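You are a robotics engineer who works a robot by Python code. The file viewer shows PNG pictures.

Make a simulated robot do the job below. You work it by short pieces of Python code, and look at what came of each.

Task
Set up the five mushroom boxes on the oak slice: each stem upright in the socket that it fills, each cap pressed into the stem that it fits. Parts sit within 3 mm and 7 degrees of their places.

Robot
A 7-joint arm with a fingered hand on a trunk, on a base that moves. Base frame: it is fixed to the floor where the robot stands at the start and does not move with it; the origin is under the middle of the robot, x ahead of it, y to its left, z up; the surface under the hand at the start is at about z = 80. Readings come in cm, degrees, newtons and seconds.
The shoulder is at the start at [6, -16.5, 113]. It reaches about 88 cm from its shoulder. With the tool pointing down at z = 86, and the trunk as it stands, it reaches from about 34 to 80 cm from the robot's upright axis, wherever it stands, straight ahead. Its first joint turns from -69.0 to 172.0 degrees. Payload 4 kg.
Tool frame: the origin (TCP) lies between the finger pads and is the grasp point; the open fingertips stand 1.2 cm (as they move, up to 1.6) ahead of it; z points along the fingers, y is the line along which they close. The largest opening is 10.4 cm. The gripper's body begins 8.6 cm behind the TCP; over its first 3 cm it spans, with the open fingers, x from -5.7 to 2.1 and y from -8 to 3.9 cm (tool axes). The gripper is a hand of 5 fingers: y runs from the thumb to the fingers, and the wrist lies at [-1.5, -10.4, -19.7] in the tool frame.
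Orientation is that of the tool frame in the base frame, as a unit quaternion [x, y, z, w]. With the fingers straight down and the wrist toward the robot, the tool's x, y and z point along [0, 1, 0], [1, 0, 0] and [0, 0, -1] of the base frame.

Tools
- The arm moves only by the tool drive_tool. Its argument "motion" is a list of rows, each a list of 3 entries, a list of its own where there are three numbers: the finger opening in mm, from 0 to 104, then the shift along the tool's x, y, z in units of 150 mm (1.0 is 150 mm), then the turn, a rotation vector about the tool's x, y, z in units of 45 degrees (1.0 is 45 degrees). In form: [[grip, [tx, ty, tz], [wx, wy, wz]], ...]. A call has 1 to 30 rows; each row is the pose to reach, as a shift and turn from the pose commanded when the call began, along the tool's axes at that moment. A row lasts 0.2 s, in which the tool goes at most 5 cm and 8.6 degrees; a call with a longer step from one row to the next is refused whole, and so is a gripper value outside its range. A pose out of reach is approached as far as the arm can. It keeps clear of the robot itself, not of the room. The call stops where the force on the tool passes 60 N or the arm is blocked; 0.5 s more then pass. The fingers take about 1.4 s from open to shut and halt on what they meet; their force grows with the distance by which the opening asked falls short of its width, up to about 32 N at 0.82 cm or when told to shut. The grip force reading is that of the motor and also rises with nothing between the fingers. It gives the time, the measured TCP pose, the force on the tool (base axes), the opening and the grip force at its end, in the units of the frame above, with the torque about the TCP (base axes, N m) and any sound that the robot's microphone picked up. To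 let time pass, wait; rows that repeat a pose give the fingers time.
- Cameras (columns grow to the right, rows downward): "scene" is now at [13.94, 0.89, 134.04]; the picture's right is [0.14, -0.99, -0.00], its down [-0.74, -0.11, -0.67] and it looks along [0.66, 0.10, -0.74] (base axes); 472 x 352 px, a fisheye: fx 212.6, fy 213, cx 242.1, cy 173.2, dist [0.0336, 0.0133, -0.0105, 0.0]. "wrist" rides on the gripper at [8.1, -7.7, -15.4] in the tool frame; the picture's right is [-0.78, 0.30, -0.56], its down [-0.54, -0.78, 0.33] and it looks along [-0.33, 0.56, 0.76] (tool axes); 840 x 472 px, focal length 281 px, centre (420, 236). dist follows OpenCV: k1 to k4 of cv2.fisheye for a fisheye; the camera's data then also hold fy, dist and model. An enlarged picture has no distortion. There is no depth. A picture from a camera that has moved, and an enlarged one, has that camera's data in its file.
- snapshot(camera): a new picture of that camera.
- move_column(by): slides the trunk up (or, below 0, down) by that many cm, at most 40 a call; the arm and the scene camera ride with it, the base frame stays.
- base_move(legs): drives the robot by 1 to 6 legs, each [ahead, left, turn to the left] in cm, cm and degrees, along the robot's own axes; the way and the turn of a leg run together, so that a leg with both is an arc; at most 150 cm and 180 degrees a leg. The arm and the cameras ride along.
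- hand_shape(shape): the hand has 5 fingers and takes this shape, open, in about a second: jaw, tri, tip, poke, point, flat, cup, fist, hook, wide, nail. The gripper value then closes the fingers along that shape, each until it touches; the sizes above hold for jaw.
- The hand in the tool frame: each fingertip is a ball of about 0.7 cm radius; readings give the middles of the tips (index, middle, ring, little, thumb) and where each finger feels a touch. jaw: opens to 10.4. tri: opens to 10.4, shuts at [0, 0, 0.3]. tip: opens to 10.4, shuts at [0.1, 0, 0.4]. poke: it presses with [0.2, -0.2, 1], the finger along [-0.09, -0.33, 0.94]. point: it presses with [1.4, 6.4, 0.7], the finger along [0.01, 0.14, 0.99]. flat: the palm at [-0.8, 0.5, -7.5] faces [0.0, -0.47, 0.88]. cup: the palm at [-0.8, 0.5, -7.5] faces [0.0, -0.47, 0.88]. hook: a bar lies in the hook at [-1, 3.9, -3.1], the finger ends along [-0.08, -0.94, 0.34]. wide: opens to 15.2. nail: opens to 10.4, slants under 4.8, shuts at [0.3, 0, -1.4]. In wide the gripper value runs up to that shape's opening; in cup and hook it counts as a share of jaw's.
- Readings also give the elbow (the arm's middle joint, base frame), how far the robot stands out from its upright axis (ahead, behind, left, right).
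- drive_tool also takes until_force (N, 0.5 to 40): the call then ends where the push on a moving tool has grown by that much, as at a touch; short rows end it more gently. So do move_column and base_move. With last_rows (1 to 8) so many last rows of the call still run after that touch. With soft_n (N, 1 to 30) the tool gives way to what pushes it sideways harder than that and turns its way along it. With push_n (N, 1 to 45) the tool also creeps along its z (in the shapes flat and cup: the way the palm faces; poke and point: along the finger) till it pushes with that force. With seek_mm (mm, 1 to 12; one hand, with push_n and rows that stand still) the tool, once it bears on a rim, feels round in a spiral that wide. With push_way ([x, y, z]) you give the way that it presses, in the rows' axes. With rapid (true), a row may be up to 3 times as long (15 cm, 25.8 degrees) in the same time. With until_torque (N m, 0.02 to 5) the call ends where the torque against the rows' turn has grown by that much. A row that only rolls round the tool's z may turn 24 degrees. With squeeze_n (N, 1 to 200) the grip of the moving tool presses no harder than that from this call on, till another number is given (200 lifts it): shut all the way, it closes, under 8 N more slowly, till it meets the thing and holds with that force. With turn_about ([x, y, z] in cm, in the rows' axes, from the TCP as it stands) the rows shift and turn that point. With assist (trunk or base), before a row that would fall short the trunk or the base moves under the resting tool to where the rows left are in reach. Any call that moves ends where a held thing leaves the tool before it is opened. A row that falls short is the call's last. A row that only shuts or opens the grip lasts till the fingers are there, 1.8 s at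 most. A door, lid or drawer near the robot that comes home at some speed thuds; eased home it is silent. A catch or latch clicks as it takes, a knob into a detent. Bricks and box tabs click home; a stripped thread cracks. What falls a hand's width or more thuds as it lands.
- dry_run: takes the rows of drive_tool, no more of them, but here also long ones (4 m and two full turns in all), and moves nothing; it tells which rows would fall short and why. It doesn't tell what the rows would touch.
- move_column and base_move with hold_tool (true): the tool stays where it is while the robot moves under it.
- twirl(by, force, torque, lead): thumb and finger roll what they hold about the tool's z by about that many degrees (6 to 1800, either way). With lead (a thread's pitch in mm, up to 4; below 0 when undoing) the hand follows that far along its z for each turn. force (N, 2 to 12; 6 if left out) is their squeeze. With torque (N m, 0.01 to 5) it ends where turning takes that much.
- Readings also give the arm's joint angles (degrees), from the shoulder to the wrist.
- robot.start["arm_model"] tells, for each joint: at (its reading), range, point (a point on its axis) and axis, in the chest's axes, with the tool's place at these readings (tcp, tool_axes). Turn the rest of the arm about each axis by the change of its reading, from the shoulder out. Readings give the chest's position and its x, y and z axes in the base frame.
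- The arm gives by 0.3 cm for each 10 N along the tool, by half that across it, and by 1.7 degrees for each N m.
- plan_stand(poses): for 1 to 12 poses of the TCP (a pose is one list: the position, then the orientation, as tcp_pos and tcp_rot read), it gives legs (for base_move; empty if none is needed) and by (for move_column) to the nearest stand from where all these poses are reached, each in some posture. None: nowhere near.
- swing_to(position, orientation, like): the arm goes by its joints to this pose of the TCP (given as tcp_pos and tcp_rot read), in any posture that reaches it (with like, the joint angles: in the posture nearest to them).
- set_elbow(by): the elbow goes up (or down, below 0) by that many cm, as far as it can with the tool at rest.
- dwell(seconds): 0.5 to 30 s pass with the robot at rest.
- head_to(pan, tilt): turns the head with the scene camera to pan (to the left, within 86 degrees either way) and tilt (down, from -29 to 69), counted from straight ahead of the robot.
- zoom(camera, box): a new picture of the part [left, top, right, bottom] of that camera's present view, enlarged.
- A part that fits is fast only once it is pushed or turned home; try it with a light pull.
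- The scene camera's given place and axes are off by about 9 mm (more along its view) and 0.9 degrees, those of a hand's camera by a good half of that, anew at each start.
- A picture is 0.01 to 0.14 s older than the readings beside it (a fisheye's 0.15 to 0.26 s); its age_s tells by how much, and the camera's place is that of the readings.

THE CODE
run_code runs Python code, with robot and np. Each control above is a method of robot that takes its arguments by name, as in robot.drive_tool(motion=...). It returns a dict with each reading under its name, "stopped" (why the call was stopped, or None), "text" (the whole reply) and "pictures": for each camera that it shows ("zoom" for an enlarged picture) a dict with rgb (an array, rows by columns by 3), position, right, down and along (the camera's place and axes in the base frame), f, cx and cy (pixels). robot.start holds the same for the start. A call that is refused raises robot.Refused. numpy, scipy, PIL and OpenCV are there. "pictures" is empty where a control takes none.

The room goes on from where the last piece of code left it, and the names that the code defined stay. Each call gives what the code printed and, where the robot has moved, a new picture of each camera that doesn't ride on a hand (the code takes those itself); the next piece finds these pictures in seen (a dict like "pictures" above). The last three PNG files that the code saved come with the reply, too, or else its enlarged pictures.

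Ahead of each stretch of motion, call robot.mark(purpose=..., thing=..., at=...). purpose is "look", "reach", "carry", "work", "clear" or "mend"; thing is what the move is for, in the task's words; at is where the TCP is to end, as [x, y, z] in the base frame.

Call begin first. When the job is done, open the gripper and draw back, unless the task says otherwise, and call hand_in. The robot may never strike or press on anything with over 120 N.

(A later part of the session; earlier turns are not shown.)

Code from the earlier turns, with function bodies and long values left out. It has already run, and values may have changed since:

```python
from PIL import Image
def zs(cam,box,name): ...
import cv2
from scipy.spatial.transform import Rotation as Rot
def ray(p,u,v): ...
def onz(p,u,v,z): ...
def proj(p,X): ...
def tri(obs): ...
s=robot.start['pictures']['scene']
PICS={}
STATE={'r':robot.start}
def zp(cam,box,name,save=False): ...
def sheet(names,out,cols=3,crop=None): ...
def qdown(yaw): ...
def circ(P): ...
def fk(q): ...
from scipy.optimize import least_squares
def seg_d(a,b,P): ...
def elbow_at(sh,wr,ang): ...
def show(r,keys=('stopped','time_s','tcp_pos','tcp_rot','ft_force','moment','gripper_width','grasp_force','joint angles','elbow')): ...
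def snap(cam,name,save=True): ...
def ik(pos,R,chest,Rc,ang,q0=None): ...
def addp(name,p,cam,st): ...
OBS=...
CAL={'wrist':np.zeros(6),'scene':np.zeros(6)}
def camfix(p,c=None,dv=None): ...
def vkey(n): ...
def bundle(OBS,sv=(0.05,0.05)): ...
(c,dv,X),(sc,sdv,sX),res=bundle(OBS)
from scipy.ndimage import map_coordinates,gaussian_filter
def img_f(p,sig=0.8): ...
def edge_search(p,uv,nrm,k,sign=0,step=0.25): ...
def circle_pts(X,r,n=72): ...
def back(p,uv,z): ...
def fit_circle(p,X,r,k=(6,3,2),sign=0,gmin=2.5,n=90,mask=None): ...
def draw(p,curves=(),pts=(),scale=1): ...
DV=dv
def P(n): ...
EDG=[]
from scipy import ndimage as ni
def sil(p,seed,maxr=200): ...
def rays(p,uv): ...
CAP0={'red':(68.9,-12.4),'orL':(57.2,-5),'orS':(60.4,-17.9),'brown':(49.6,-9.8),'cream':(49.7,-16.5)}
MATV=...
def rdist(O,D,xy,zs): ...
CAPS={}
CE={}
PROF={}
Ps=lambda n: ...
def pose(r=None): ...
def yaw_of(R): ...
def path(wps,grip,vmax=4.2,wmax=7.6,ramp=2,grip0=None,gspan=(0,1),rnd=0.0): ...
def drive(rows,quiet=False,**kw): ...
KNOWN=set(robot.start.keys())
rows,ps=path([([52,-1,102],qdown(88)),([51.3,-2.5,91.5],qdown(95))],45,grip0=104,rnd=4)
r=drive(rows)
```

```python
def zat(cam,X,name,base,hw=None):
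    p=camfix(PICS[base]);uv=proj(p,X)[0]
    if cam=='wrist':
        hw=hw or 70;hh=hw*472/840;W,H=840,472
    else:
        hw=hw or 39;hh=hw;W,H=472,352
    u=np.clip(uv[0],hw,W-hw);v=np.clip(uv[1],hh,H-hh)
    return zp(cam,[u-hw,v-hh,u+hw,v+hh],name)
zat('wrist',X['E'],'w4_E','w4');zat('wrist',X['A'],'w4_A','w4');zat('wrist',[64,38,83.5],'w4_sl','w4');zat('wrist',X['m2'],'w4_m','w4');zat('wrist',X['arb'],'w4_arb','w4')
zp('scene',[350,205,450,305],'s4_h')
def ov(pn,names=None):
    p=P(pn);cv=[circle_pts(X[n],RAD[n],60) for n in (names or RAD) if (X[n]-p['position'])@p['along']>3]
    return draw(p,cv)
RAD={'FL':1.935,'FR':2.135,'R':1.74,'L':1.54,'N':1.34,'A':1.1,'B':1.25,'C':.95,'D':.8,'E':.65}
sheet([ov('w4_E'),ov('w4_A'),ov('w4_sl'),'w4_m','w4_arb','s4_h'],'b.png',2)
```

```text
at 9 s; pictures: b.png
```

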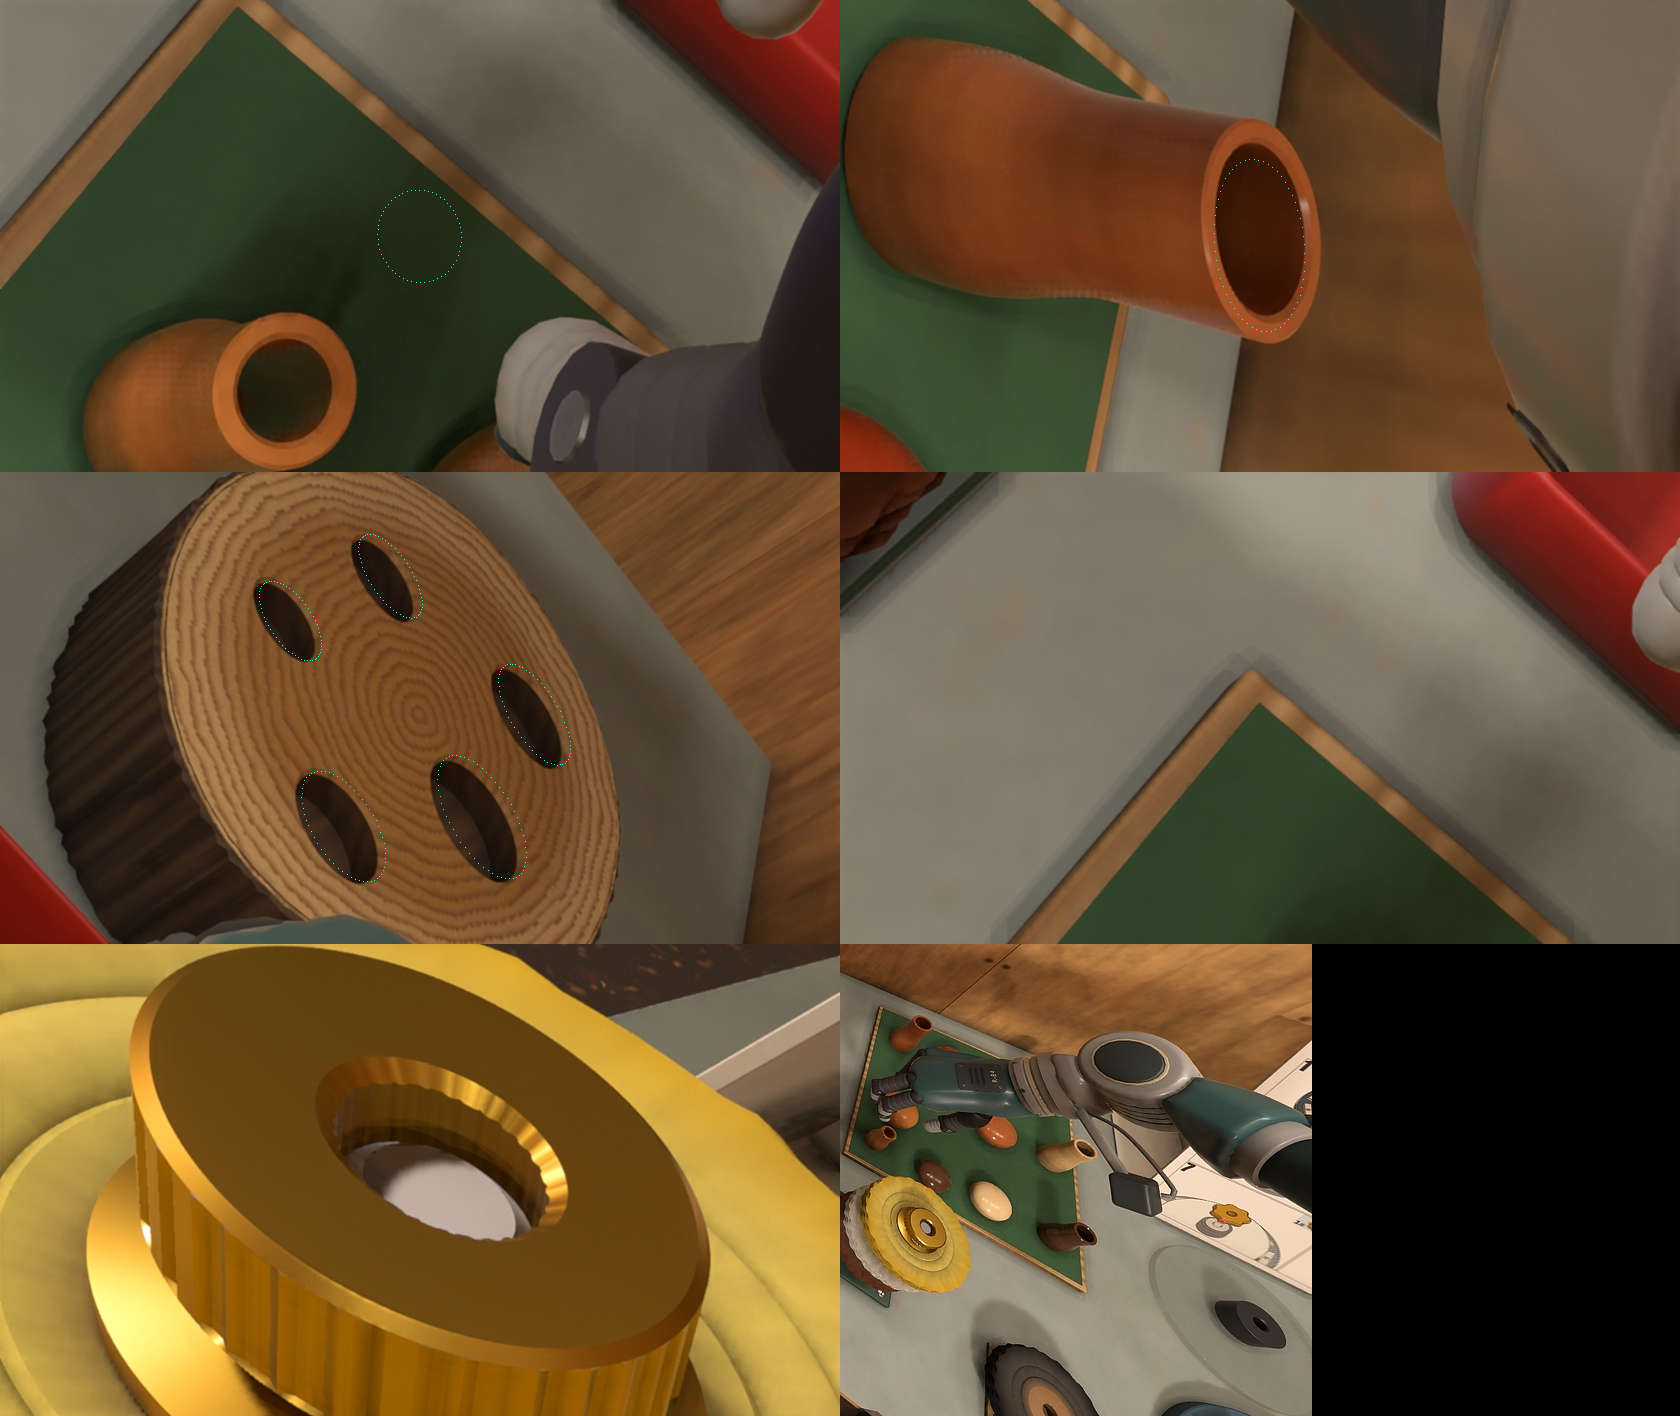

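```python
print(X['E'],onz(P('w4_E'),285,391,85.0),onz(P('w4_E'),160,410,81))
snap('scene','s4',False)
zp('scene',[345,205,423,283],'s4_a')
zp('wrist',[290,285,430,364],'w4_E2')
print({k:v for k,v in PICS['w4_E'].items() if k[0]!='_' and k!='rgb'})
print({k:v for k,v in PICS['w4'].items() if k[0]!='_' and k!='rgb'})
sheet([ov('s2_a'),ov('s4_a'),ov('w4_E2'),ov('w4')],'b.png',2)
```

```text
[51.31 -2.5  85.  ] [50.64 -5.27 85.  ] [50.29 -5.39 81.  ]
{'position': array([ 44.14, -10.81, 106.93]), 'right': array([0.75, 0.36, 0.56]), 'down': array([ 0.6 , -0.73, -0.33]), 'along': array([ 0.29,  0.58, -0.76]), 'f': 1683.9, 'cx': 691.2, 'cy': -145.0, 'age_s': 0.019, 'cam': 'wrist', 'tcp_pos': [51.56, -2.3, 91.7], 'tcp_rot': [-0.042, 0.999, 0.001, 0.0], 'chest position': [5.53, 20.14, 129.9], 'chest axes': [[0.9526, 0.3042, -0.0013], [-0.3042, 0.9526, 0.0041], [0.0024, -0.0035, 1.0]], 'head pan, tilt': [8.3, 47.9], 'robot x, y, heading': [5.4, 20.49, 17.8]}
{'position': array([ 44.14, -10.81, 106.93]), 'right': array([0.75, 0.36, 0.56]), 'down': array([ 0.6 , -0.73, -0.33]), 'along': array([ 0.29,  0.58, -0.76]), 'f': 280.6, 'cx': 420.0, 'cy': 236.0, 'age_s': 0.019, 'cam': 'wrist', 'tcp_pos': [51.56, -2.3, 91.7], 'tcp_rot': [-0.042, 0.999, 0.001, 0.0], 'chest position': [5.53, 20.14, 129.9], 'chest axes': [[0.9526, 0.3042, -0.0013], [-0.3042, 0.9526, 0.0041], [0.0024, -0.0035, 1.0]], 'head pan, tilt': [8.3, 47.9], 'robot x, y, heading': [5.4, 20.49, 17.8]}
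at 9 s; pictures: b.png
```

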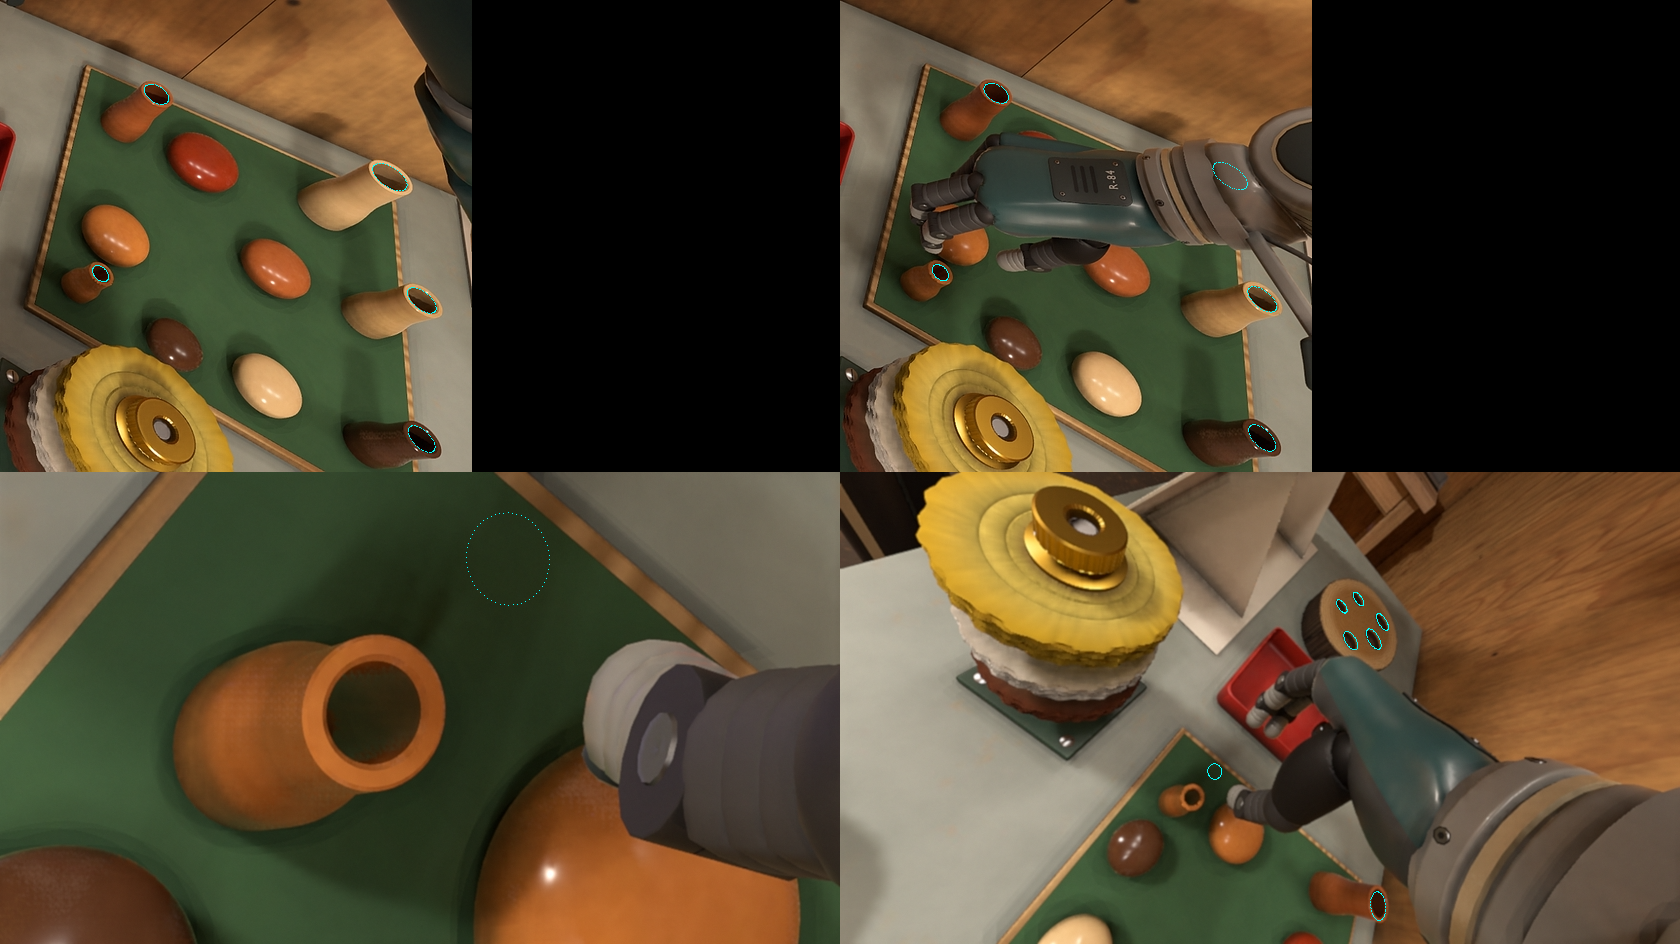

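```python
p=P('w4')
for n in CAPS: print(n,proj(p,[*CAPS[n][:2],81.9]))
print('E',proj(p,X['E']),proj(p,[51.31,-2.5,81]),'m2',proj(p,X['m2']))
snap('wrist','w4_b',False)
zp('wrist',[240,240,480,420],'w4_E3')
zp('scene',[340,245,385,290],'s4_E')
sheet([ov('w4_b'),ov('w4_E3'),ov('s4_E')],'b.png',2)
```

```text
red [[465.49 503.83]]
orL [[399.16 361.01]]
orS [[360.74 569.23]]
brown [[296.87 378.16]]
cream [[231.55 491.92]]
E [[374.84 299.5 ]] [[356.65 306.03]] m2 [[344.5  262.17]]
at 9 s; pictures: b.png
```

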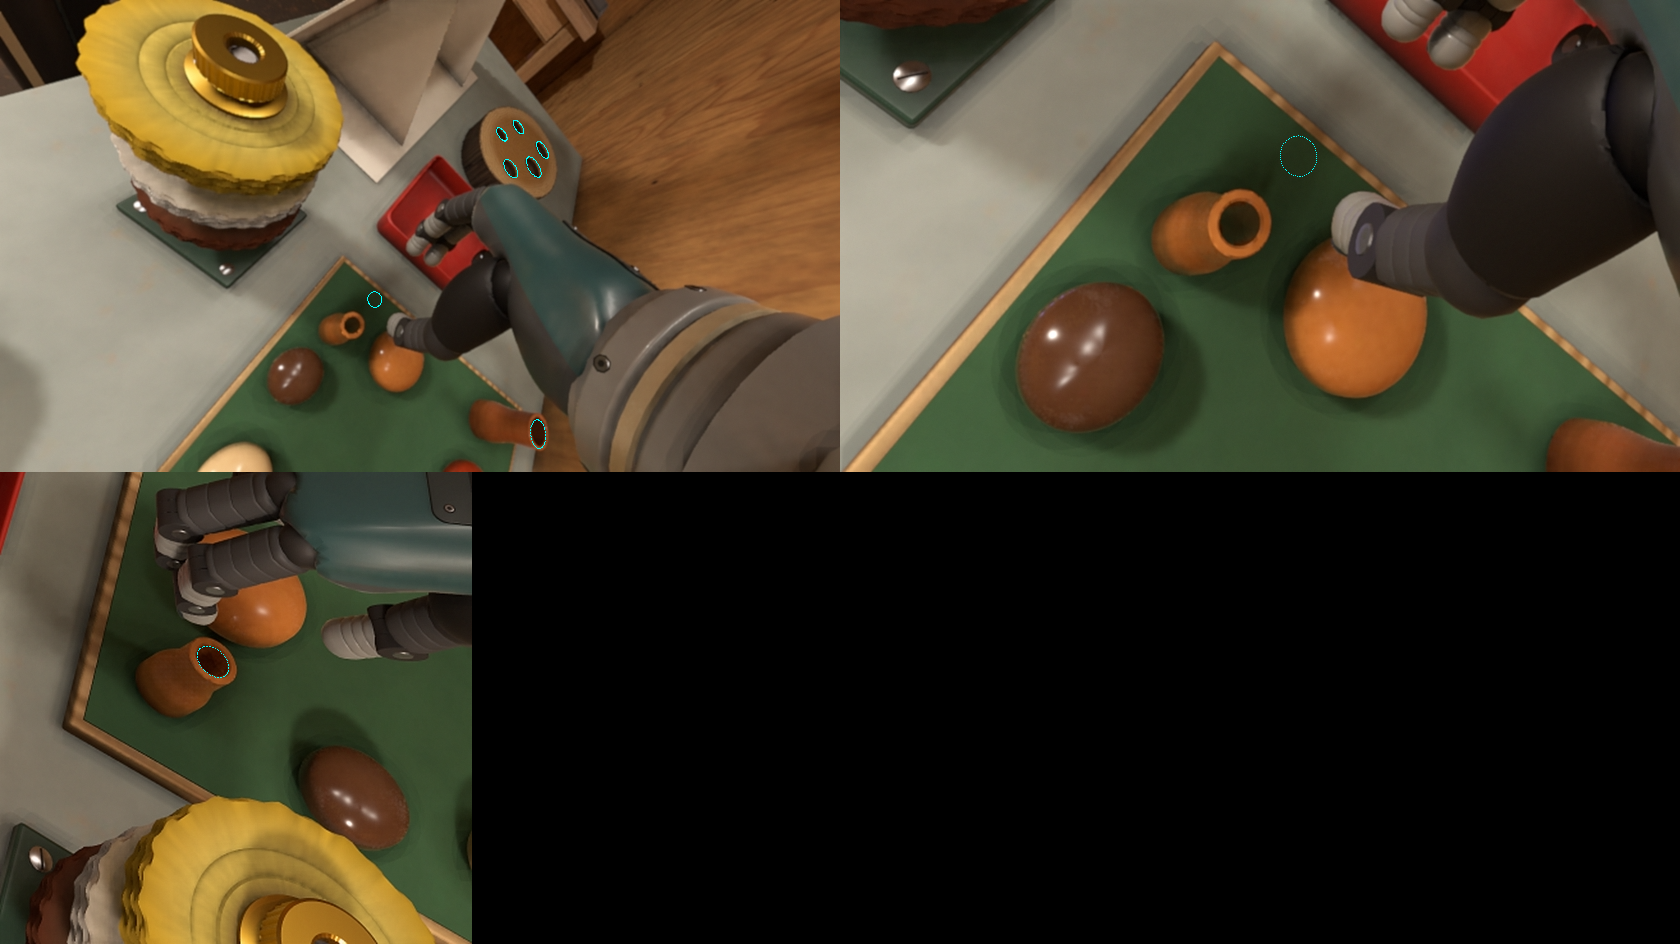

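```python
r=robot.dwell(seconds=0.5);show(r)
snap('wrist','w5',False);snap('scene','s5',False)
zp('wrist',[290,265,430,344],'w5_E')
zp('scene',[340,245,385,290],'s5_E');zp('scene',[345,205,423,283],'s5_a')
sheet([ov('w5'),ov('w5_E'),ov('s5_E'),ov('s5_a')],'b.png',2)
```

```text
stopped=None | time_s=9.7 | tcp_pos=[51.51, -2.26, 91.7] | tcp_rot=[-0.042, 0.999, 0.001, 0.0] | ft_force=[0.0, 0.2, 0.3] | moment=[0.0, 0.0, 0.02] | gripper_width=4.48 | grasp_force=0.1 | joint angles=[15.0, 86.5, -44.1, 99.0, 124.1, -52.5, -88.3] | elbow=[28.37, -24.9, 126.65]
at 10 s; pictures: scene, b.png
```

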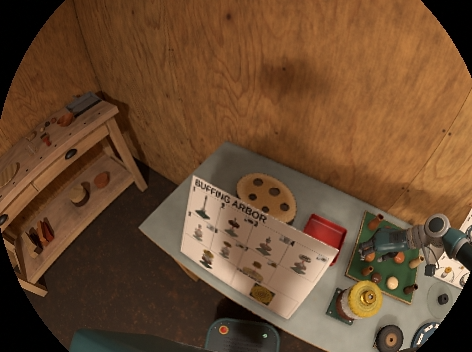

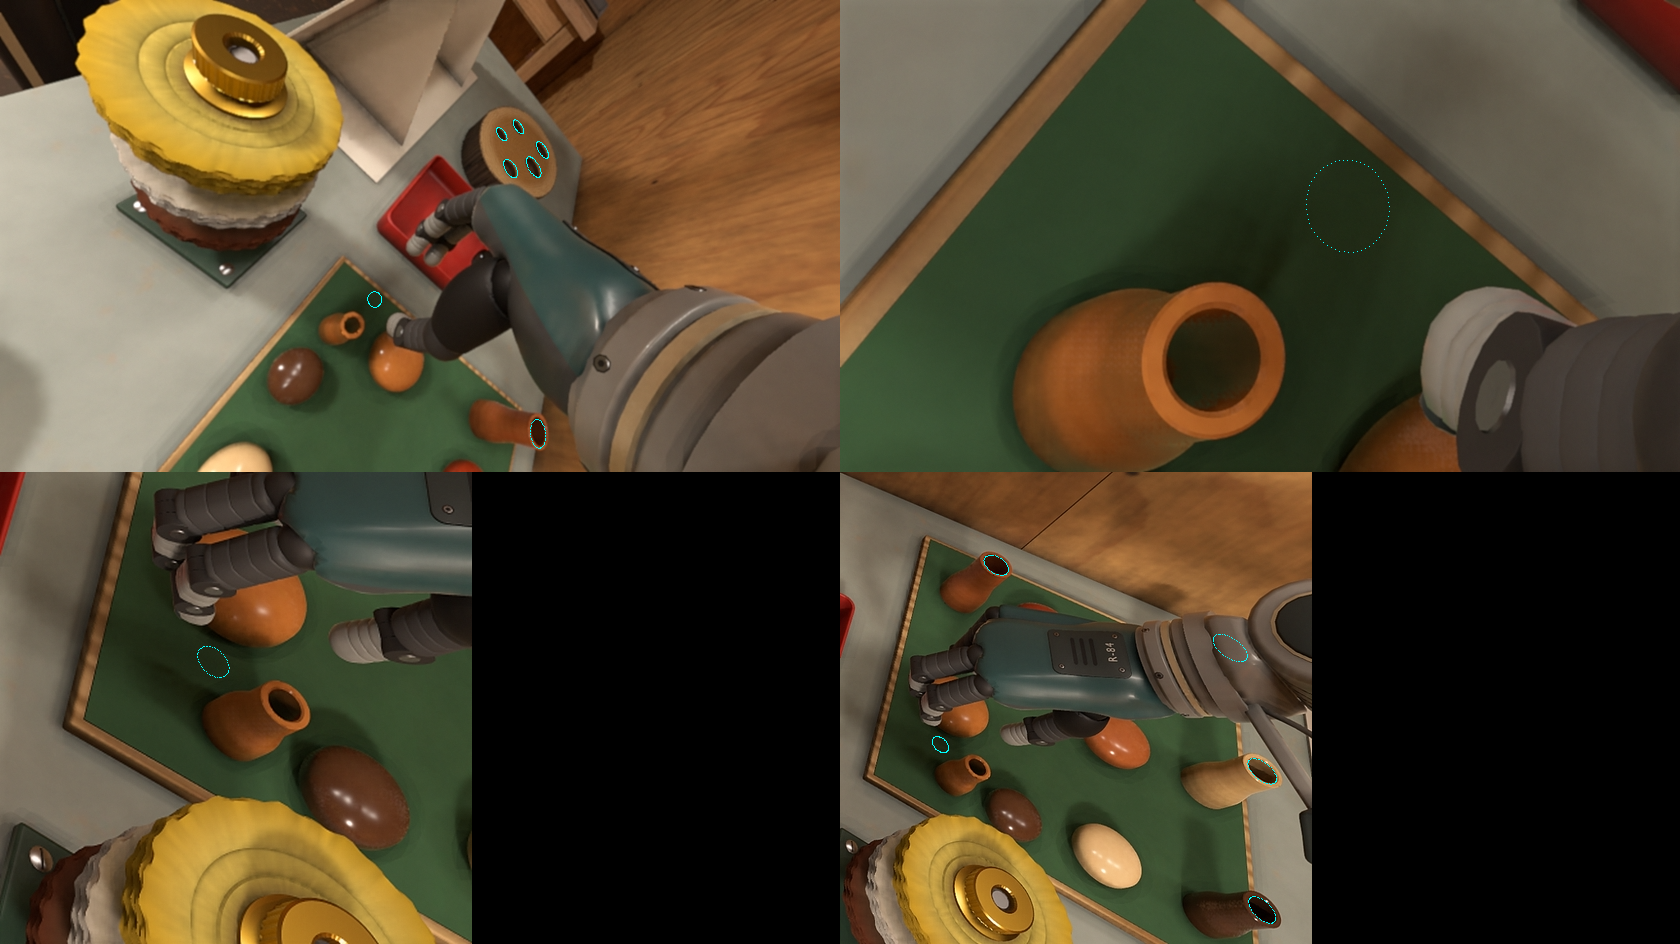

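```python
zat('wrist',X['A'],'w5_A','w5');zat('wrist',[64,38,83.5],'w5_sl','w5');zat('wrist',X['m2'],'w5_m','w5');zat('wrist',[50.6,-5.3,84],'w5_E','w5')
zp('scene',[228,160,306,238],'s5_sl')
EDG=[e for e in EDG if not (e[0],e[1]) in [('w0_e','D'),('w0_b','E'),('w1_b','E'),('w1_d','D')]]
X['E2']=np.array([50.64,-5.27,85.0]);RAD['E2']=0.65
def add_edge(pn,n,k=None,X0=None,verbose=True,**kw):
    p=P(pn);o=fit_circle(p,X[n] if X0 is None else X0,RAD[n],k=k or (8,3,2),sign=1,**kw)
    if o is None: print(pn,n,'none');return
    if verbose:print(pn,n,o[0],'D=%.2f'%(2*o[1]),len(o[2]),round(o[3],2))
    EDG[:]=[e for e in EDG if e[:2]!=(pn,n)]
    EDG.append((pn,n,o[2]));return o
for n in ['FL','FR','R','L','N']: add_edge('w5_sl',n,k=(12,4,2))
add_edge('w5_A','A',k=(18,6,2));add_edge('w5_E','E2');add_edge('s5_E','E2');add_edge('w0_b','E',k=(3,2));add_edge('w1_b','E',k=(2,2))
for n in 'ACD': add_edge('s5_a',n,k=(3,2))
for n in ['FL','FR','R','L']: add_edge('s5_sl',n,k=(3,2))
PTS=[o for o in OBS if o[1] in ('m1','m2','m3','m4')]+[('w4_m','m2',421,230)]
from scipy.sparse import lil_matrix
def bundle2(EDG,PTS,sv=(0.04,0.04),npt=20,same=(('FL','FR','R','L','N'),('m1','m2','m3','m4'))):
    cn=sorted({e[1] for e in EDG});pn_=sorted({o[1] for o in PTS});names=cn+pn_
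    views=sorted({vkey(o[0]) for o in list(EDG)+list(PTS)})
    E_=[(a,b,e[np.linspace(0,len(e)-1,min(npt,len(e))).astype(int)]) for a,b,e in EDG]
    nv=len(views)
    def un(x):
        return {'wrist':x[:6],'scene':x[6:12]},dict(zip(views,x[12:12+6*nv].reshape(-1,6))),dict(zip(names,x[12+6*nv:].reshape(-1,4)))
    pics=sorted({o[0] for o in E_+list(PTS)})
    lite={k:{a:PICS[k][a] for a in ('position','right','down','along','f','cx','cy','cam')} for k in pics}
    def f(x,det=False):
        c,dv,Xs=un(x);res=[];vc={}
        cams={}
        for k in pics:
            v=vkey(k)
            if v not in vc: vc[v]=camfix(lite[k],c[lite[k]['cam']],dv[v])
            q=dict(vc[v]);q.update(f=lite[k]['f'],cx=lite[k]['cx'],cy=lite[k]['cy']);cams[k]=q
        for k,n,e in E_:
            p=cams[k];B=back(p,e,Xs[n][2]);sc_=np.linalg.norm(Xs[n][:3]-p['position'])/p['f']
            res.append((np.hypot(B[:,0]-Xs[n][0],B[:,1]-Xs[n][1])-Xs[n][3])/sc_/1.0)
        if det: return [(k,n,float(np.sqrt((r_**2).mean()))) for (k,n,e),r_ in zip(E_,res)]
        for k,n,u,v in PTS: res.append((proj(cams[k],Xs[n][:3])[0]-[u,v])/1.2)
        res.append(c['wrist']/.3);res.append(c['scene']/[.5,.5,.9,.5,.5,.5])
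        for k in views: res.append(dv[k]/np.r_[[sv[0]]*3,[sv[1]]*3])
        for g in same:
            z=np.array([Xs[n][2] for n in g if n in Xs]);res.append((z-z.mean())/0.02)
        res.append(np.array([Xs[n][3] for n in pn_]))
        return np.concatenate(res)
    x0=np.r_[CAL['wrist'],CAL['scene'],np.concatenate([DV.get(v,np.zeros(6)) for v in views]),np.concatenate([np.r_[X[n],RAD.get(n,0)] for n in names])]
    r=least_squares(f,x0,loss='soft_l1',f_scale=2.0,max_nfev=15)
    cov=np.linalg.inv(r.jac.T@r.jac)
    return un(r.x),un(np.sqrt(np.diag(cov))),f(r.x,True)
def apply_bundle(**kw):
    global DV
    (c,dv,Xs),(sc,sdv,sX),det=bundle2(EDG,PTS,**kw)
    CAL.update(c);DV=dv
    for n in Xs:
        X[n]=Xs[n][:3].copy()
        if n in RAD: RAD[n]=Xs[n][3]
    print('cal',c,'sd',sc)
    for v in dv: print(' ',v,dv[v])
    for n in Xs: print(' ',n,Xs[n][:3],'D=%.3f'%(2*Xs[n][3]),sX[n][:3])
    print(sorted([(round(d[2],2),d[0],d[1]) for d in det])[-5:])
apply_bundle()
```

```text
w5_sl FL [68.51 42.99 83.49] D=3.59 43 0.57
w5_sl FR [67.07 35.5  83.54] D=4.17 59 0.3
w5_sl R [62.22 29.73 83.5 ] D=3.40 63 0.32
w5_sl L [61.26 42.   83.49] D=2.81 52 0.52
w5_sl N [58.42 35.76 83.42] D=2.48 52 0.45
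w5_A A [70.57 -5.3  87.53] D=2.20 77 0.39
w5_E E2 [50.64 -5.26 85.  ] D=1.30 90 0.12
s5_E E2 [50.81 -5.4  85.  ] D=1.30 90 0.11
w0_b E [51.31 -2.51 85.  ] D=1.30 90 0.11
w1_b E [51.31 -2.5  85.  ] D=1.30 90 0.1
s5_a A [70.75 -5.44 87.53] D=2.22 90 0.11
s5_a C [ 60.27 -25.72  86.61] D=1.90 90 0.08
s5_a D [ 49.18 -24.17  85.9 ] D=1.61 90 0.12
s5_sl FL [68.91 43.79 83.49] D=3.89 90 0.2
s5_sl FR [67.48 36.25 83.54] D=4.28 90 0.23
s5_sl R [62.54 30.22 83.5 ] D=3.49 90 0.19
s5_sl L [61.57 42.73 83.49] D=3.09 90 0.22
cal {'wrist': array([-0.27,  0.22, -0.5 , -0.1 ,  0.36, -0.03]), 'scene': array([ 0.64,  0.46,  1.45, -0.87, -0.67, -0.24])} sd {'wrist': array([0.2 , 0.13, 0.27, 0.07, 0.06, 0.07]), 'scene': array([0.08, 0.25, 0.27, 0.08, 0.07, 0.07])}
  s0 [-0.01  0.02 -0.    0.    0.    0.03]
  s1 [-0.01  0.01  0.05  0.02 -0.04  0.03]
  s2 [ 0.01 -0.01 -0.03 -0.02  0.01 -0.01]
  s5 [ 0.   -0.02 -0.02 -0.01  0.01 -0.04]
  w0 [ 0.1  -0.03 -0.01 -0.01 -0.01 -0.03]
  w1 [-0.06  0.04  0.01  0.03  0.03  0.01]
  w2 [ 0.01  0.06  0.02  0.02 -0.01 -0.02]
  w4 [ 0.01 -0.05 -0.02 -0.03 -0.   -0.01]
  w5 [ 0.04 -0.02  0.    0.1  -0.05  0.05]
  A [70.59 -5.48 87.58] D=2.205 [0.06 0.06 0.36]
  B [ 69.94 -23.83  88.53] D=2.504 [0.08 0.07 0.36]
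  C [ 60.15 -25.76  86.62] D=1.898 [0.07 0.06 0.36]
  D [ 49.06 -24.23  85.87] D=1.608 [0.08 0.07 0.37]
  E [51.24 -2.5  85.03] D=1.301 [0.05 0.04 0.36]
  E2 [50.66 -5.45 85.02] D=1.300 [0.05 0.05 0.36]
  FL [68.84 43.67 83.53] D=3.841 [0.09 0.08 0.36]
  FR [67.46 36.16 83.49] D=4.272 [0.08 0.07 0.36]
  L [61.49 42.63 83.53] D=3.038 [0.08 0.07 0.36]
  N [58.54 36.06 83.52] D=2.638 [0.07 0.07 0.36]
  R [62.47 30.13 83.47] D=3.470 [0.07 0.06 0.36]
  m1 [77.18 -2.37 79.96] D=0.000 [0.11 0.07 0.37]
  m2 [48.16  0.8  79.95] D=0.000 [0.05 0.06 0.37]
  m3 [ 74.24 -30.45  79.95] D=0.000 [0.13 0.11 0.37]
  m4 [ 45.23 -27.13  79.96] D=0.000 [0.07 0.07 0.37]
[(0.58, 'w2_s2', 'L'), (1.51, 'w2_s2', 'N'), (1.53, 'w5_sl', 'N'), (1.86, 'w5_sl', 'FL'), (2.08, 'w5_sl', 'L')]
at 10 s; pictures: 075_zoom.png, 076_zoom.png, 077_zoom.png
```

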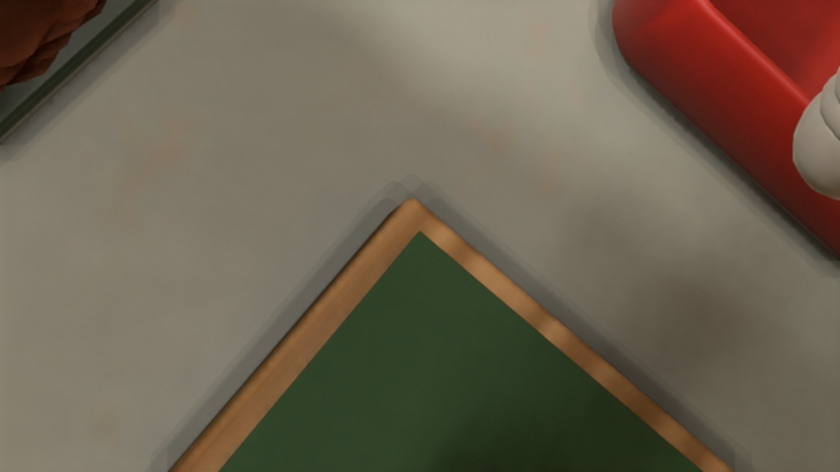

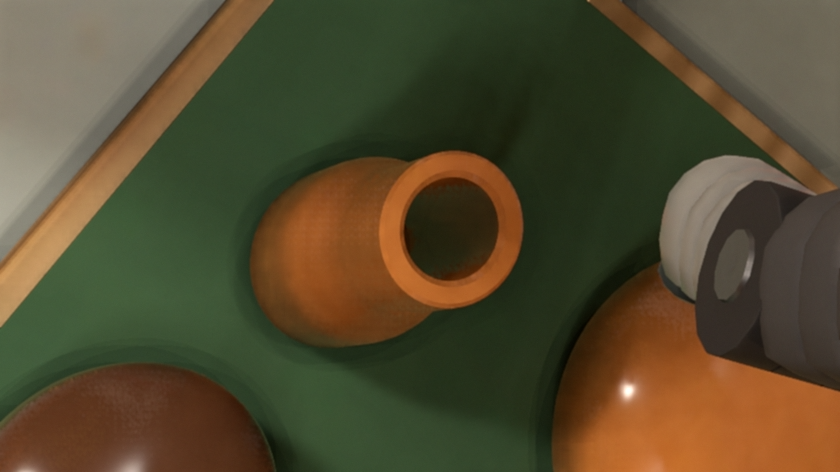

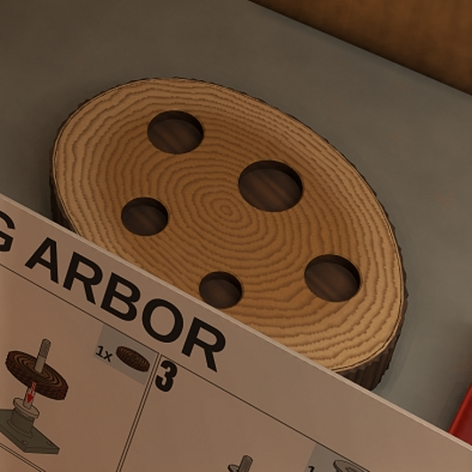

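```python
EDG=[e for e in EDG if e[:2] not in [('w5_sl','N'),('w5_sl','FL'),('w5_sl','L'),('w2_s2','N')]]
X['N']=np.array([58.58,36.08,83.5]);RAD['N']=1.335
def tipcurves(p,r=None):
    r=r or STATE['r'];t,R=pose(r);out=[]
    for f_ in [r['fingertips'][i] for i in (0,1,4)]:
        C=t+R.apply(f_);d=C-p['position'];d/=np.linalg.norm(d);a=np.cross(d,[0,0,1]);a/=np.linalg.norm(a);b=np.cross(d,a)
        an=np.linspace(0,6.28,80)[:,None];out.append(C+0.7*(np.cos(an)*a+np.sin(an)*b))
    return out
Rg=qdown(95);tgt=np.array([X['E2'][0],X['E2'][1],84.45])-Rg.apply([-0.02,0.1,0])
robot.mark(purpose='reach',thing='smallest stem',at=[float(v) for v in tgt])
rows,ps=path([(tgt+[0,0,3.2],Rg),(tgt,Rg)],36,vmax=2.2,rnd=1.0,ramp=1)
print(len(rows))
r=drive(rows);print(tgt,r['fingertips'])
snap('wrist','w6',False);t,R=pose()
zat('wrist',t,'w6_E','w6')
p=P('w6_E');Image.fromarray(draw(p,tipcurves(p)+[circle_pts(X['E2'],.65)])).save('a.png')
```

```text
5
stopped=None | time_s=11.7 | tcp_pos=[50.54, -5.89, 84.42] | tcp_rot=[-0.046, 0.999, -0.002, 0.001] | ft_force=[0.1, 1.0, 0.7] | moment=[-0.02, 0.02, 0.02] | gripper_width=3.53 | grasp_force=0.1 | joint angles=[10.2, 81.3, -46.7, 88.8, 126.8, -50.9, -100.7] | elbow=[28.5, -24.51, 123.32]
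   yaw 95.3 {'touch': [None, None, None, None, [0.24, -2.89, 1.13]], "joints allow a turn about the tool's z of": [50.0, -120.0]}
[50.65 -5.55 84.45] [[0.77, 2.47, 0.36], [-0.91, 2.49, 0.44], [-2.5, -0.7, -5.5], [-3.59, -0.74, -6.18], [0.03, -2.65, 0.26]]
at 12 s; pictures: scene, a.png
```

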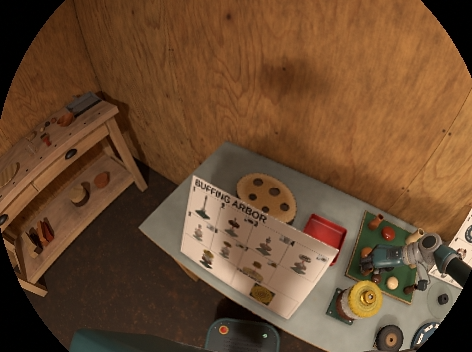

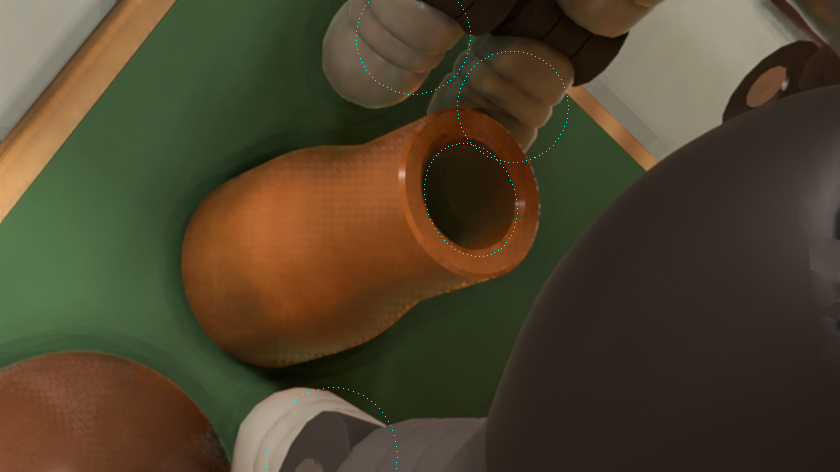

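```python
def fit_circle_z(p,X0,r,k=(10,4,2),sign=1,mask=None):
    """known radius, horizontal circle: solve x,y,z"""
    o=fit_circle(p,X0,r,k=k,sign=sign,mask=mask)
    Xc=p['position']+(o[0]-p['position'])*r/o[1]
    return Xc,o
p=P('w6_E');Xc,o=fit_circle_z(p,X['E2'],0.65);t,R=pose()
print(o[0],2*o[1],len(o[2]),o[3],Xc,'tool',R.inv().apply(o[0]-t))
zat('wrist',[49.7,-9.9,82],'w6_br','w6',hw=90)
def capcurves(n,xy=None,dz=0):
    c_=CAPS[n];xy=c_[:2] if xy is None else xy
    return [circle_pts([xy[0],xy[1],c_[2]+dz+c_[4]*np.sin(a)],c_[3]*np.cos(a),80) for a in (0,0.4,0.8,1.2)]
Image.fromarray(draw(P('w6_br'),capcurves('brown'))).save('a.png')
Image.fromarray(PICS['w6']['rgb']).save('b.png')
```

```text
[50.59 -5.4  85.02] 1.3056416691832502 80 0.2881255726285687 [50.56 -5.44 85.09] tool [-0.1   0.48 -0.6 ]
at 12 s; pictures: a.png, b.png
```

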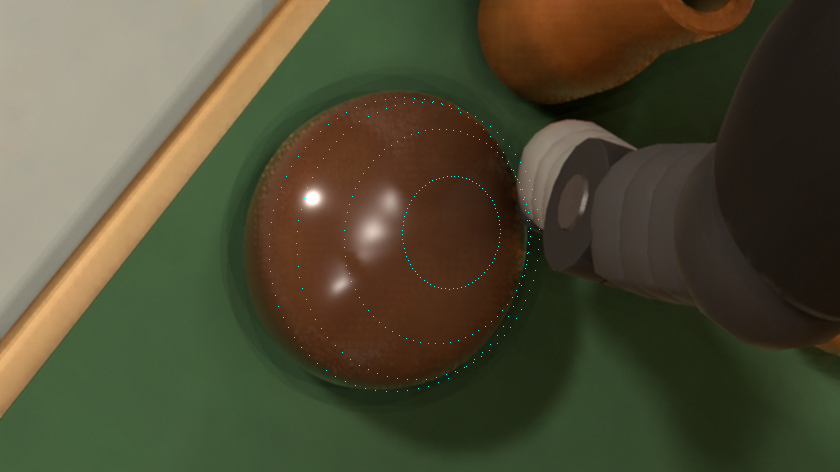

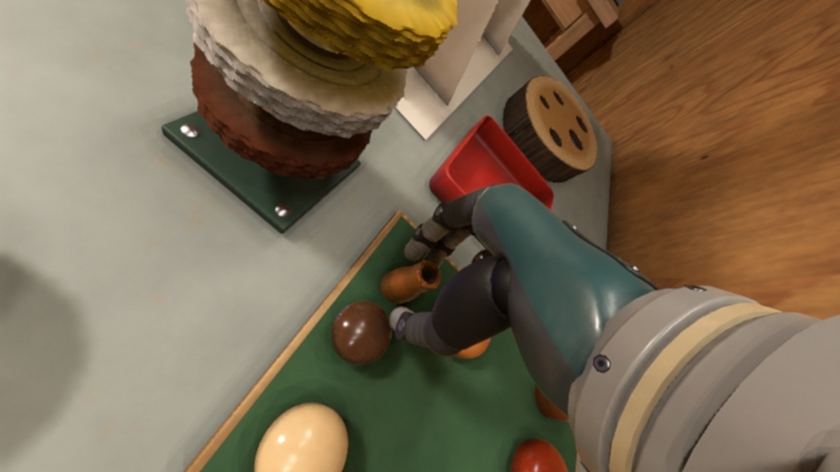

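```python
def rel(d,g,w=(0,0,0)): return [float(g),[float(v)/15 for v in d],[float(v)/45 for v in w]]
d=[-0.06,0.33,-0.12]
r=drive([rel(d,30),rel(d,0),rel(d,0)],squeeze_n=18);print(r['fingertips'])
snap('wrist','w7',False);t,R=pose()
zat('wrist',t,'w7_E','w7',hw=60)
p=P('w7_E');Xc,o=fit_circle_z(p,X['E2'],0.65)
print(o[0],2*o[1],len(o[2]),o[3],Xc,'tool',R.inv().apply(o[0]-t))
Image.fromarray(draw(p,tipcurves(p),[o[2]])).save('a.png')
```

```text
stopped=None | time_s=13.8 | tcp_pos=[50.54, -5.55, 84.67] | tcp_rot=[-0.046, 0.999, -0.002, 0.002] | ft_force=[0.1, 0.1, 0.6] | moment=[0.05, -0.05, 0.0] | gripper_width=1.95 | grasp_force=12.6 | joint angles=[10.3, 81.3, -46.7, 89.4, 126.5, -50.6, -100.2] | elbow=[28.5, -24.51, 123.32]
   yaw 95.3 {'mean force': [0.36, 0.29, 0.75], 'touch': [[0.48, 1.21, 0.46], [-0.63, 1.36, 0.51], None, None, [-0.03, -0.51, 0.17]], "joints allow a turn about the tool's z of": [40.0, -120.0]}
[[0.8, 1.46, 0.28], [-0.95, 1.72, 0.29], [-2.46, -0.74, -6.31], [-3.61, -0.69, -6.78], [0.07, -1.07, 0.09]]
[50.67 -5.39 85.02] 1.2853536037162838 9 0.3437512088679445 [50.76 -5.29 84.85] tool [-0.15  0.14 -0.35]
at 14 s; pictures: scene, a.png
```

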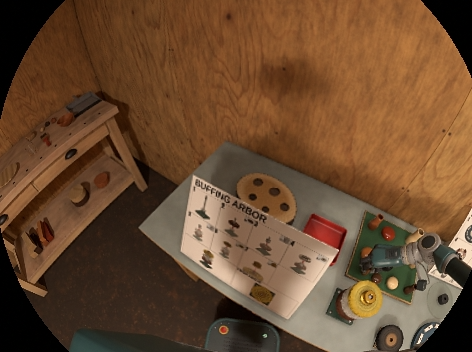

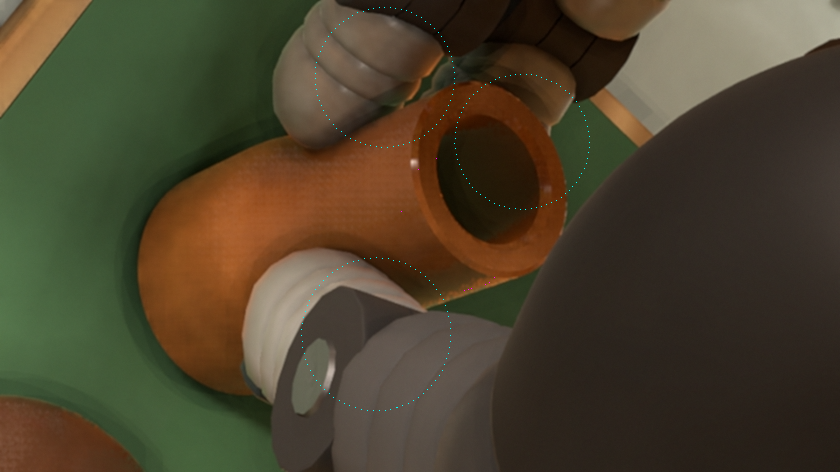

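```python
ZM=79.97
STEMH={n:X[n][2]-ZM for n in 'ABCDE'};print(STEMH)
BORE={'B':1.25,'A':1.10,'C':0.95,'D':0.80,'E':0.65};FOOT={'B':2.1,'A':1.9,'C':1.7,'D':1.5,'E':1.3}
def axR(tx,ty): return Rot.from_rotvec([-ty,tx,0]).as_matrix()   # axis leans tx toward +x, ty toward +y (rad)
def sor_res(O,D,foot,Rm,hs,rs):
    Ol=(O-foot)@Rm;Dl=D@Rm
    return (rdist(Ol,Dl,(0,0),hs)-rs).min(1)
def sor_contour(p,foot,Rm,hs,rs,step=3):
    H,W=p['rgb'].shape[:2];M=np.zeros((H+400,W+400),np.uint8)
    for h,r_ in zip(hs,rs):
        uv=proj(p,circle_pts([0,0,h],max(r_,1e-3),48)@Rm.T+foot)+200
        cv2.fillConvexPoly(M,np.round(uv*16).astype(np.int32),1,shift=4)
    cs,_=cv2.findContours(M,cv2.RETR_EXTERNAL,cv2.CHAIN_APPROX_NONE)
    if not cs: return None,None
    c_=max(cs,key=len)[:,0].astype(float)-200
    c_=np.stack([ni.gaussian_filter1d(c_[:,i],3,mode='wrap') for i in range(2)],1)
    tn=np.roll(c_,-2,0)-np.roll(c_,2,0);nr=np.c_[tn[:,1],-tn[:,0]];nr/=np.linalg.norm(nr,axis=1)[:,None]+1e-9
    if ((c_-c_.mean(0))*nr).sum()<0: nr=-nr
    return c_[::step],nr[::step]
def samp(I,uv): return np.stack([map_coordinates(I[...,i],[uv[:,1],uv[:,0]],order=1,mode='nearest') for i in range(3)],1)
def sor_edges(p,foot,Rm,hs,rs,k,green=True,gmin=2.0):
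    c_,nr=sor_contour(p,foot,Rm,hs,rs)
    if c_ is None: return np.zeros((0,2))
    e,g,ok=edge_search(p,c_,nr,k);I=img_f(p)
    ci=samp(I,e-4*nr);co=samp(I,e+4*nr)
    gi=(ci[:,0]-ci[:,2])/(ci[:,0]+ci[:,2]);go=(co[:,0]-co[:,1])/(co[:,0]+co[:,1])
    ok&=(g>gmin)&(gi>0.11)&(ci[:,0]>ci[:,1])
    if green: ok&=go<-0.03
    return e[ok]
def fit_profile(n,views):
    H=STEMH[n];hk=np.r_[0,0.12,np.linspace(0.5,H-0.1,int(H/0.45)),H]
    zs_,dd=PROF[n];r0_=np.interp(hk,zs_[1:]-ZM,np.minimum.accumulate(dd[1:])/2);r0_[0]-=0.08
    hs=np.unique(np.r_[hk,np.linspace(0,H,90)])
    for k in (6,3):
        data=[]
        for pn,xy in views:
            p=P(pn);foot=np.r_[xy[:2],ZM];uv=proj(p,foot+[0,0,2])[0]
            if not(0<uv[0]<p['rgb'].shape[1] and 0<uv[1]<472):continue
            o=fit_circle(p,np.r_[xy[:2],ZM+H],BORE[n],k=(3,2),sign=1)
            if o is not None and len(o[2])>60 and abs(o[1]-BORE[n])<0.03: foot[:2]=o[0][:2]
            e=sor_edges(p,foot,np.eye(3),hs,np.interp(hs,hk,r0_),k)
            if len(e)>20: O,D=rays(p,e);data.append((O-foot,D))
        O=np.vstack([d[0] for d in data]);D=np.vstack([d[1] for d in data]);RD=rdist(O,D,(0,0),hs)
        def f(x): return np.r_[(RD-np.interp(hs,hk,x)).min(1)/0.02,np.diff(x[1:-1],2)/0.05,(x[1]-x[0]-0.06)/0.05,(x[-2]-x[-1]-0.03)/0.05]
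        rr=least_squares(f,r0_,loss='cauchy');r0_=rr.x
    print(n,len(data),'res',np.median(np.abs(rr.fun))*0.02,'\n h',hk,'\n D',2*r0_)
    return hs,np.interp(hs,hk,r0_)
SP={}
SP['E']=fit_profile('E',[(v,X['E']) for v in MATV]+[(v,X['E2']) for v in ('w5_E','w6_E','s5_E')])
for n in 'DCAB': SP[n]=fit_profile(n,[(v,X[n]) for v in MATV+(['w5_A'] if n=='A' else [])])
def fit_stem(pn,n,foot,tilt=(0,0),zsd=0.02,green=True,ks=(25,10,4,3),tsd=0.1):
    p=P(pn);hs,rs=SP[n];x=np.r_[foot,tilt].astype(float);x0=x.copy();H=STEMH[n]
    for k in ks:
        Rm=axR(*x[3:]);e=sor_edges(p,x[:3],Rm,hs,rs,k,green)
        uv=proj(p,circle_pts([0,0,H-0.05],BORE[n],90)@Rm.T+x[:3]);tn=np.roll(uv,-1,0)-np.roll(uv,1,0);nr=np.c_[tn[:,1],-tn[:,0]];nr/=np.linalg.norm(nr,axis=1)[:,None]
        if ((uv-uv.mean(0))*nr).sum()<0: nr=-nr
        em,g,ok=edge_search(p,uv,nr,k,1);em=em[ok&(g>2.0)]
        O,D=rays(p,e);Om,Dm=rays(p,em);sc_=np.linalg.norm(x[:3]+[0,0,H/2]-p['position'])/p['f']
        def f(x):
            Rm=axR(*x[3:]);a=sor_res(O,D,x[:3],Rm,hs,rs)/sc_ if len(e) else np.zeros(0)
            b=(rdist((Om-x[:3])@Rm,Dm@Rm,(0,0),np.array([H]))[:,0]-BORE[n])/sc_
            return np.r_[a,b,(x[2]-x0[2])/zsd*np.ones(9),(x[3:]-x0[3:])/tsd]
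        rr=least_squares(f,x,loss='cauchy',f_scale=max(1.0,k/4),x_scale=[1,1,1,.2,.2]);x=rr.x
    a=rr.fun[:len(e)];b=rr.fun[len(e):len(e)+len(em)]
    print(f'{n} foot',x[:3],'tilt deg',np.degrees(x[3:]),'sil',(np.abs(a)<2).sum(),'/',len(a),'mouth',(np.abs(b)<2).sum(),'med px %.2f'%np.median(np.abs(rr.fun[:-11])))
    c_,_=sor_contour(p,x[:3],axR(*x[3:]),hs,rs,4)
    im=draw(p,[circle_pts([0,0,H],BORE[n],60)@axR(*x[3:]).T+x[:3],back(p,c_,0.)],[e[np.abs(a)<2]])
    return x,im
x6,im6=fit_stem('w6_E','E',[50.59,-5.4,ZM])
x7,im7=fit_stem('w7_E','E',[50.55,-5.3,ZM])
sheet([im6,im7],'a.png',1)
```

```text
{'A': np.float64(7.607123424226472), 'B': np.float64(8.564719857809024), 'C': np.float64(6.652765121929562), 'D': np.float64(5.895490311517378), 'E': np.float64(5.058687892421062)}
E 11 res 0.0054525782708785275 
 h [0.   0.12 0.5  0.95 1.39 1.84 2.28 2.73 3.18 3.62 4.07 4.51 4.96 5.06] 
 D [2.2  2.35 2.6  2.6  2.61 2.61 2.49 2.27 2.06 2.   2.   1.97 1.94 2.  ]
D 5 res 0.011805209900929925 
 h [0.   0.12 0.5  0.94 1.38 1.82 2.27 2.71 3.15 3.59 4.03 4.47 4.91 5.35
 5.8  5.9 ] 
 D [2.24 2.38 2.99 2.92 2.9  2.97 2.9  2.67 2.46 2.28 2.23 2.23 2.24 2.22
 2.29 2.29]
C 9 res 0.010458427912667979 
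 h [0.   0.12 0.5  0.97 1.43 1.9  2.36 2.83 3.29 3.76 4.22 4.69 5.16 5.62
 6.09 6.55 6.65] 
 D [2.58 2.81 3.44 3.41 3.42 3.41 3.33 3.14 2.94 2.7  2.66 1.12 2.63 2.6
 2.43 2.26 2.6 ]
A 7 res 0.008058652957767531 
 h [0.   0.12 0.5  0.97 1.43 1.9  2.37 2.84 3.3  3.77 4.24 4.7  5.17 5.64
 6.11 6.57 7.04 7.51 7.61] 
 D [3.16 3.41 3.85 3.79 3.81 3.8  3.72 3.57 3.37 3.17 3.01 2.92 2.91 2.9
 2.92 2.91 2.89 2.92 2.92]
B 7 res 0.015040731824822462 
 h [0.   0.12 0.5  0.94 1.38 1.83 2.27 2.71 3.15 3.6  4.04 4.48 4.92 5.37
 5.81 6.25 6.69 7.14 7.58 8.02 8.46 8.56] 
 D [ 3.59  3.85  4.27  4.18  4.21  4.21  4.15  4.04  3.88  3.7   3.56  0.57
 -2.42 -5.42 -4.09 -2.77 -1.44 -0.1   1.25  2.6   3.96  3.89]
E foot [50.61 -5.39 79.97] tilt deg [-0.37 -0.24] sil 217 / 239 mouth 38 med px 0.53
E foot [50.77 -4.94 79.97] tilt deg [-1.67 -0.35] sil 106 / 113 mouth 20 med px 0.71
at 14 s; pictures: a.png
```

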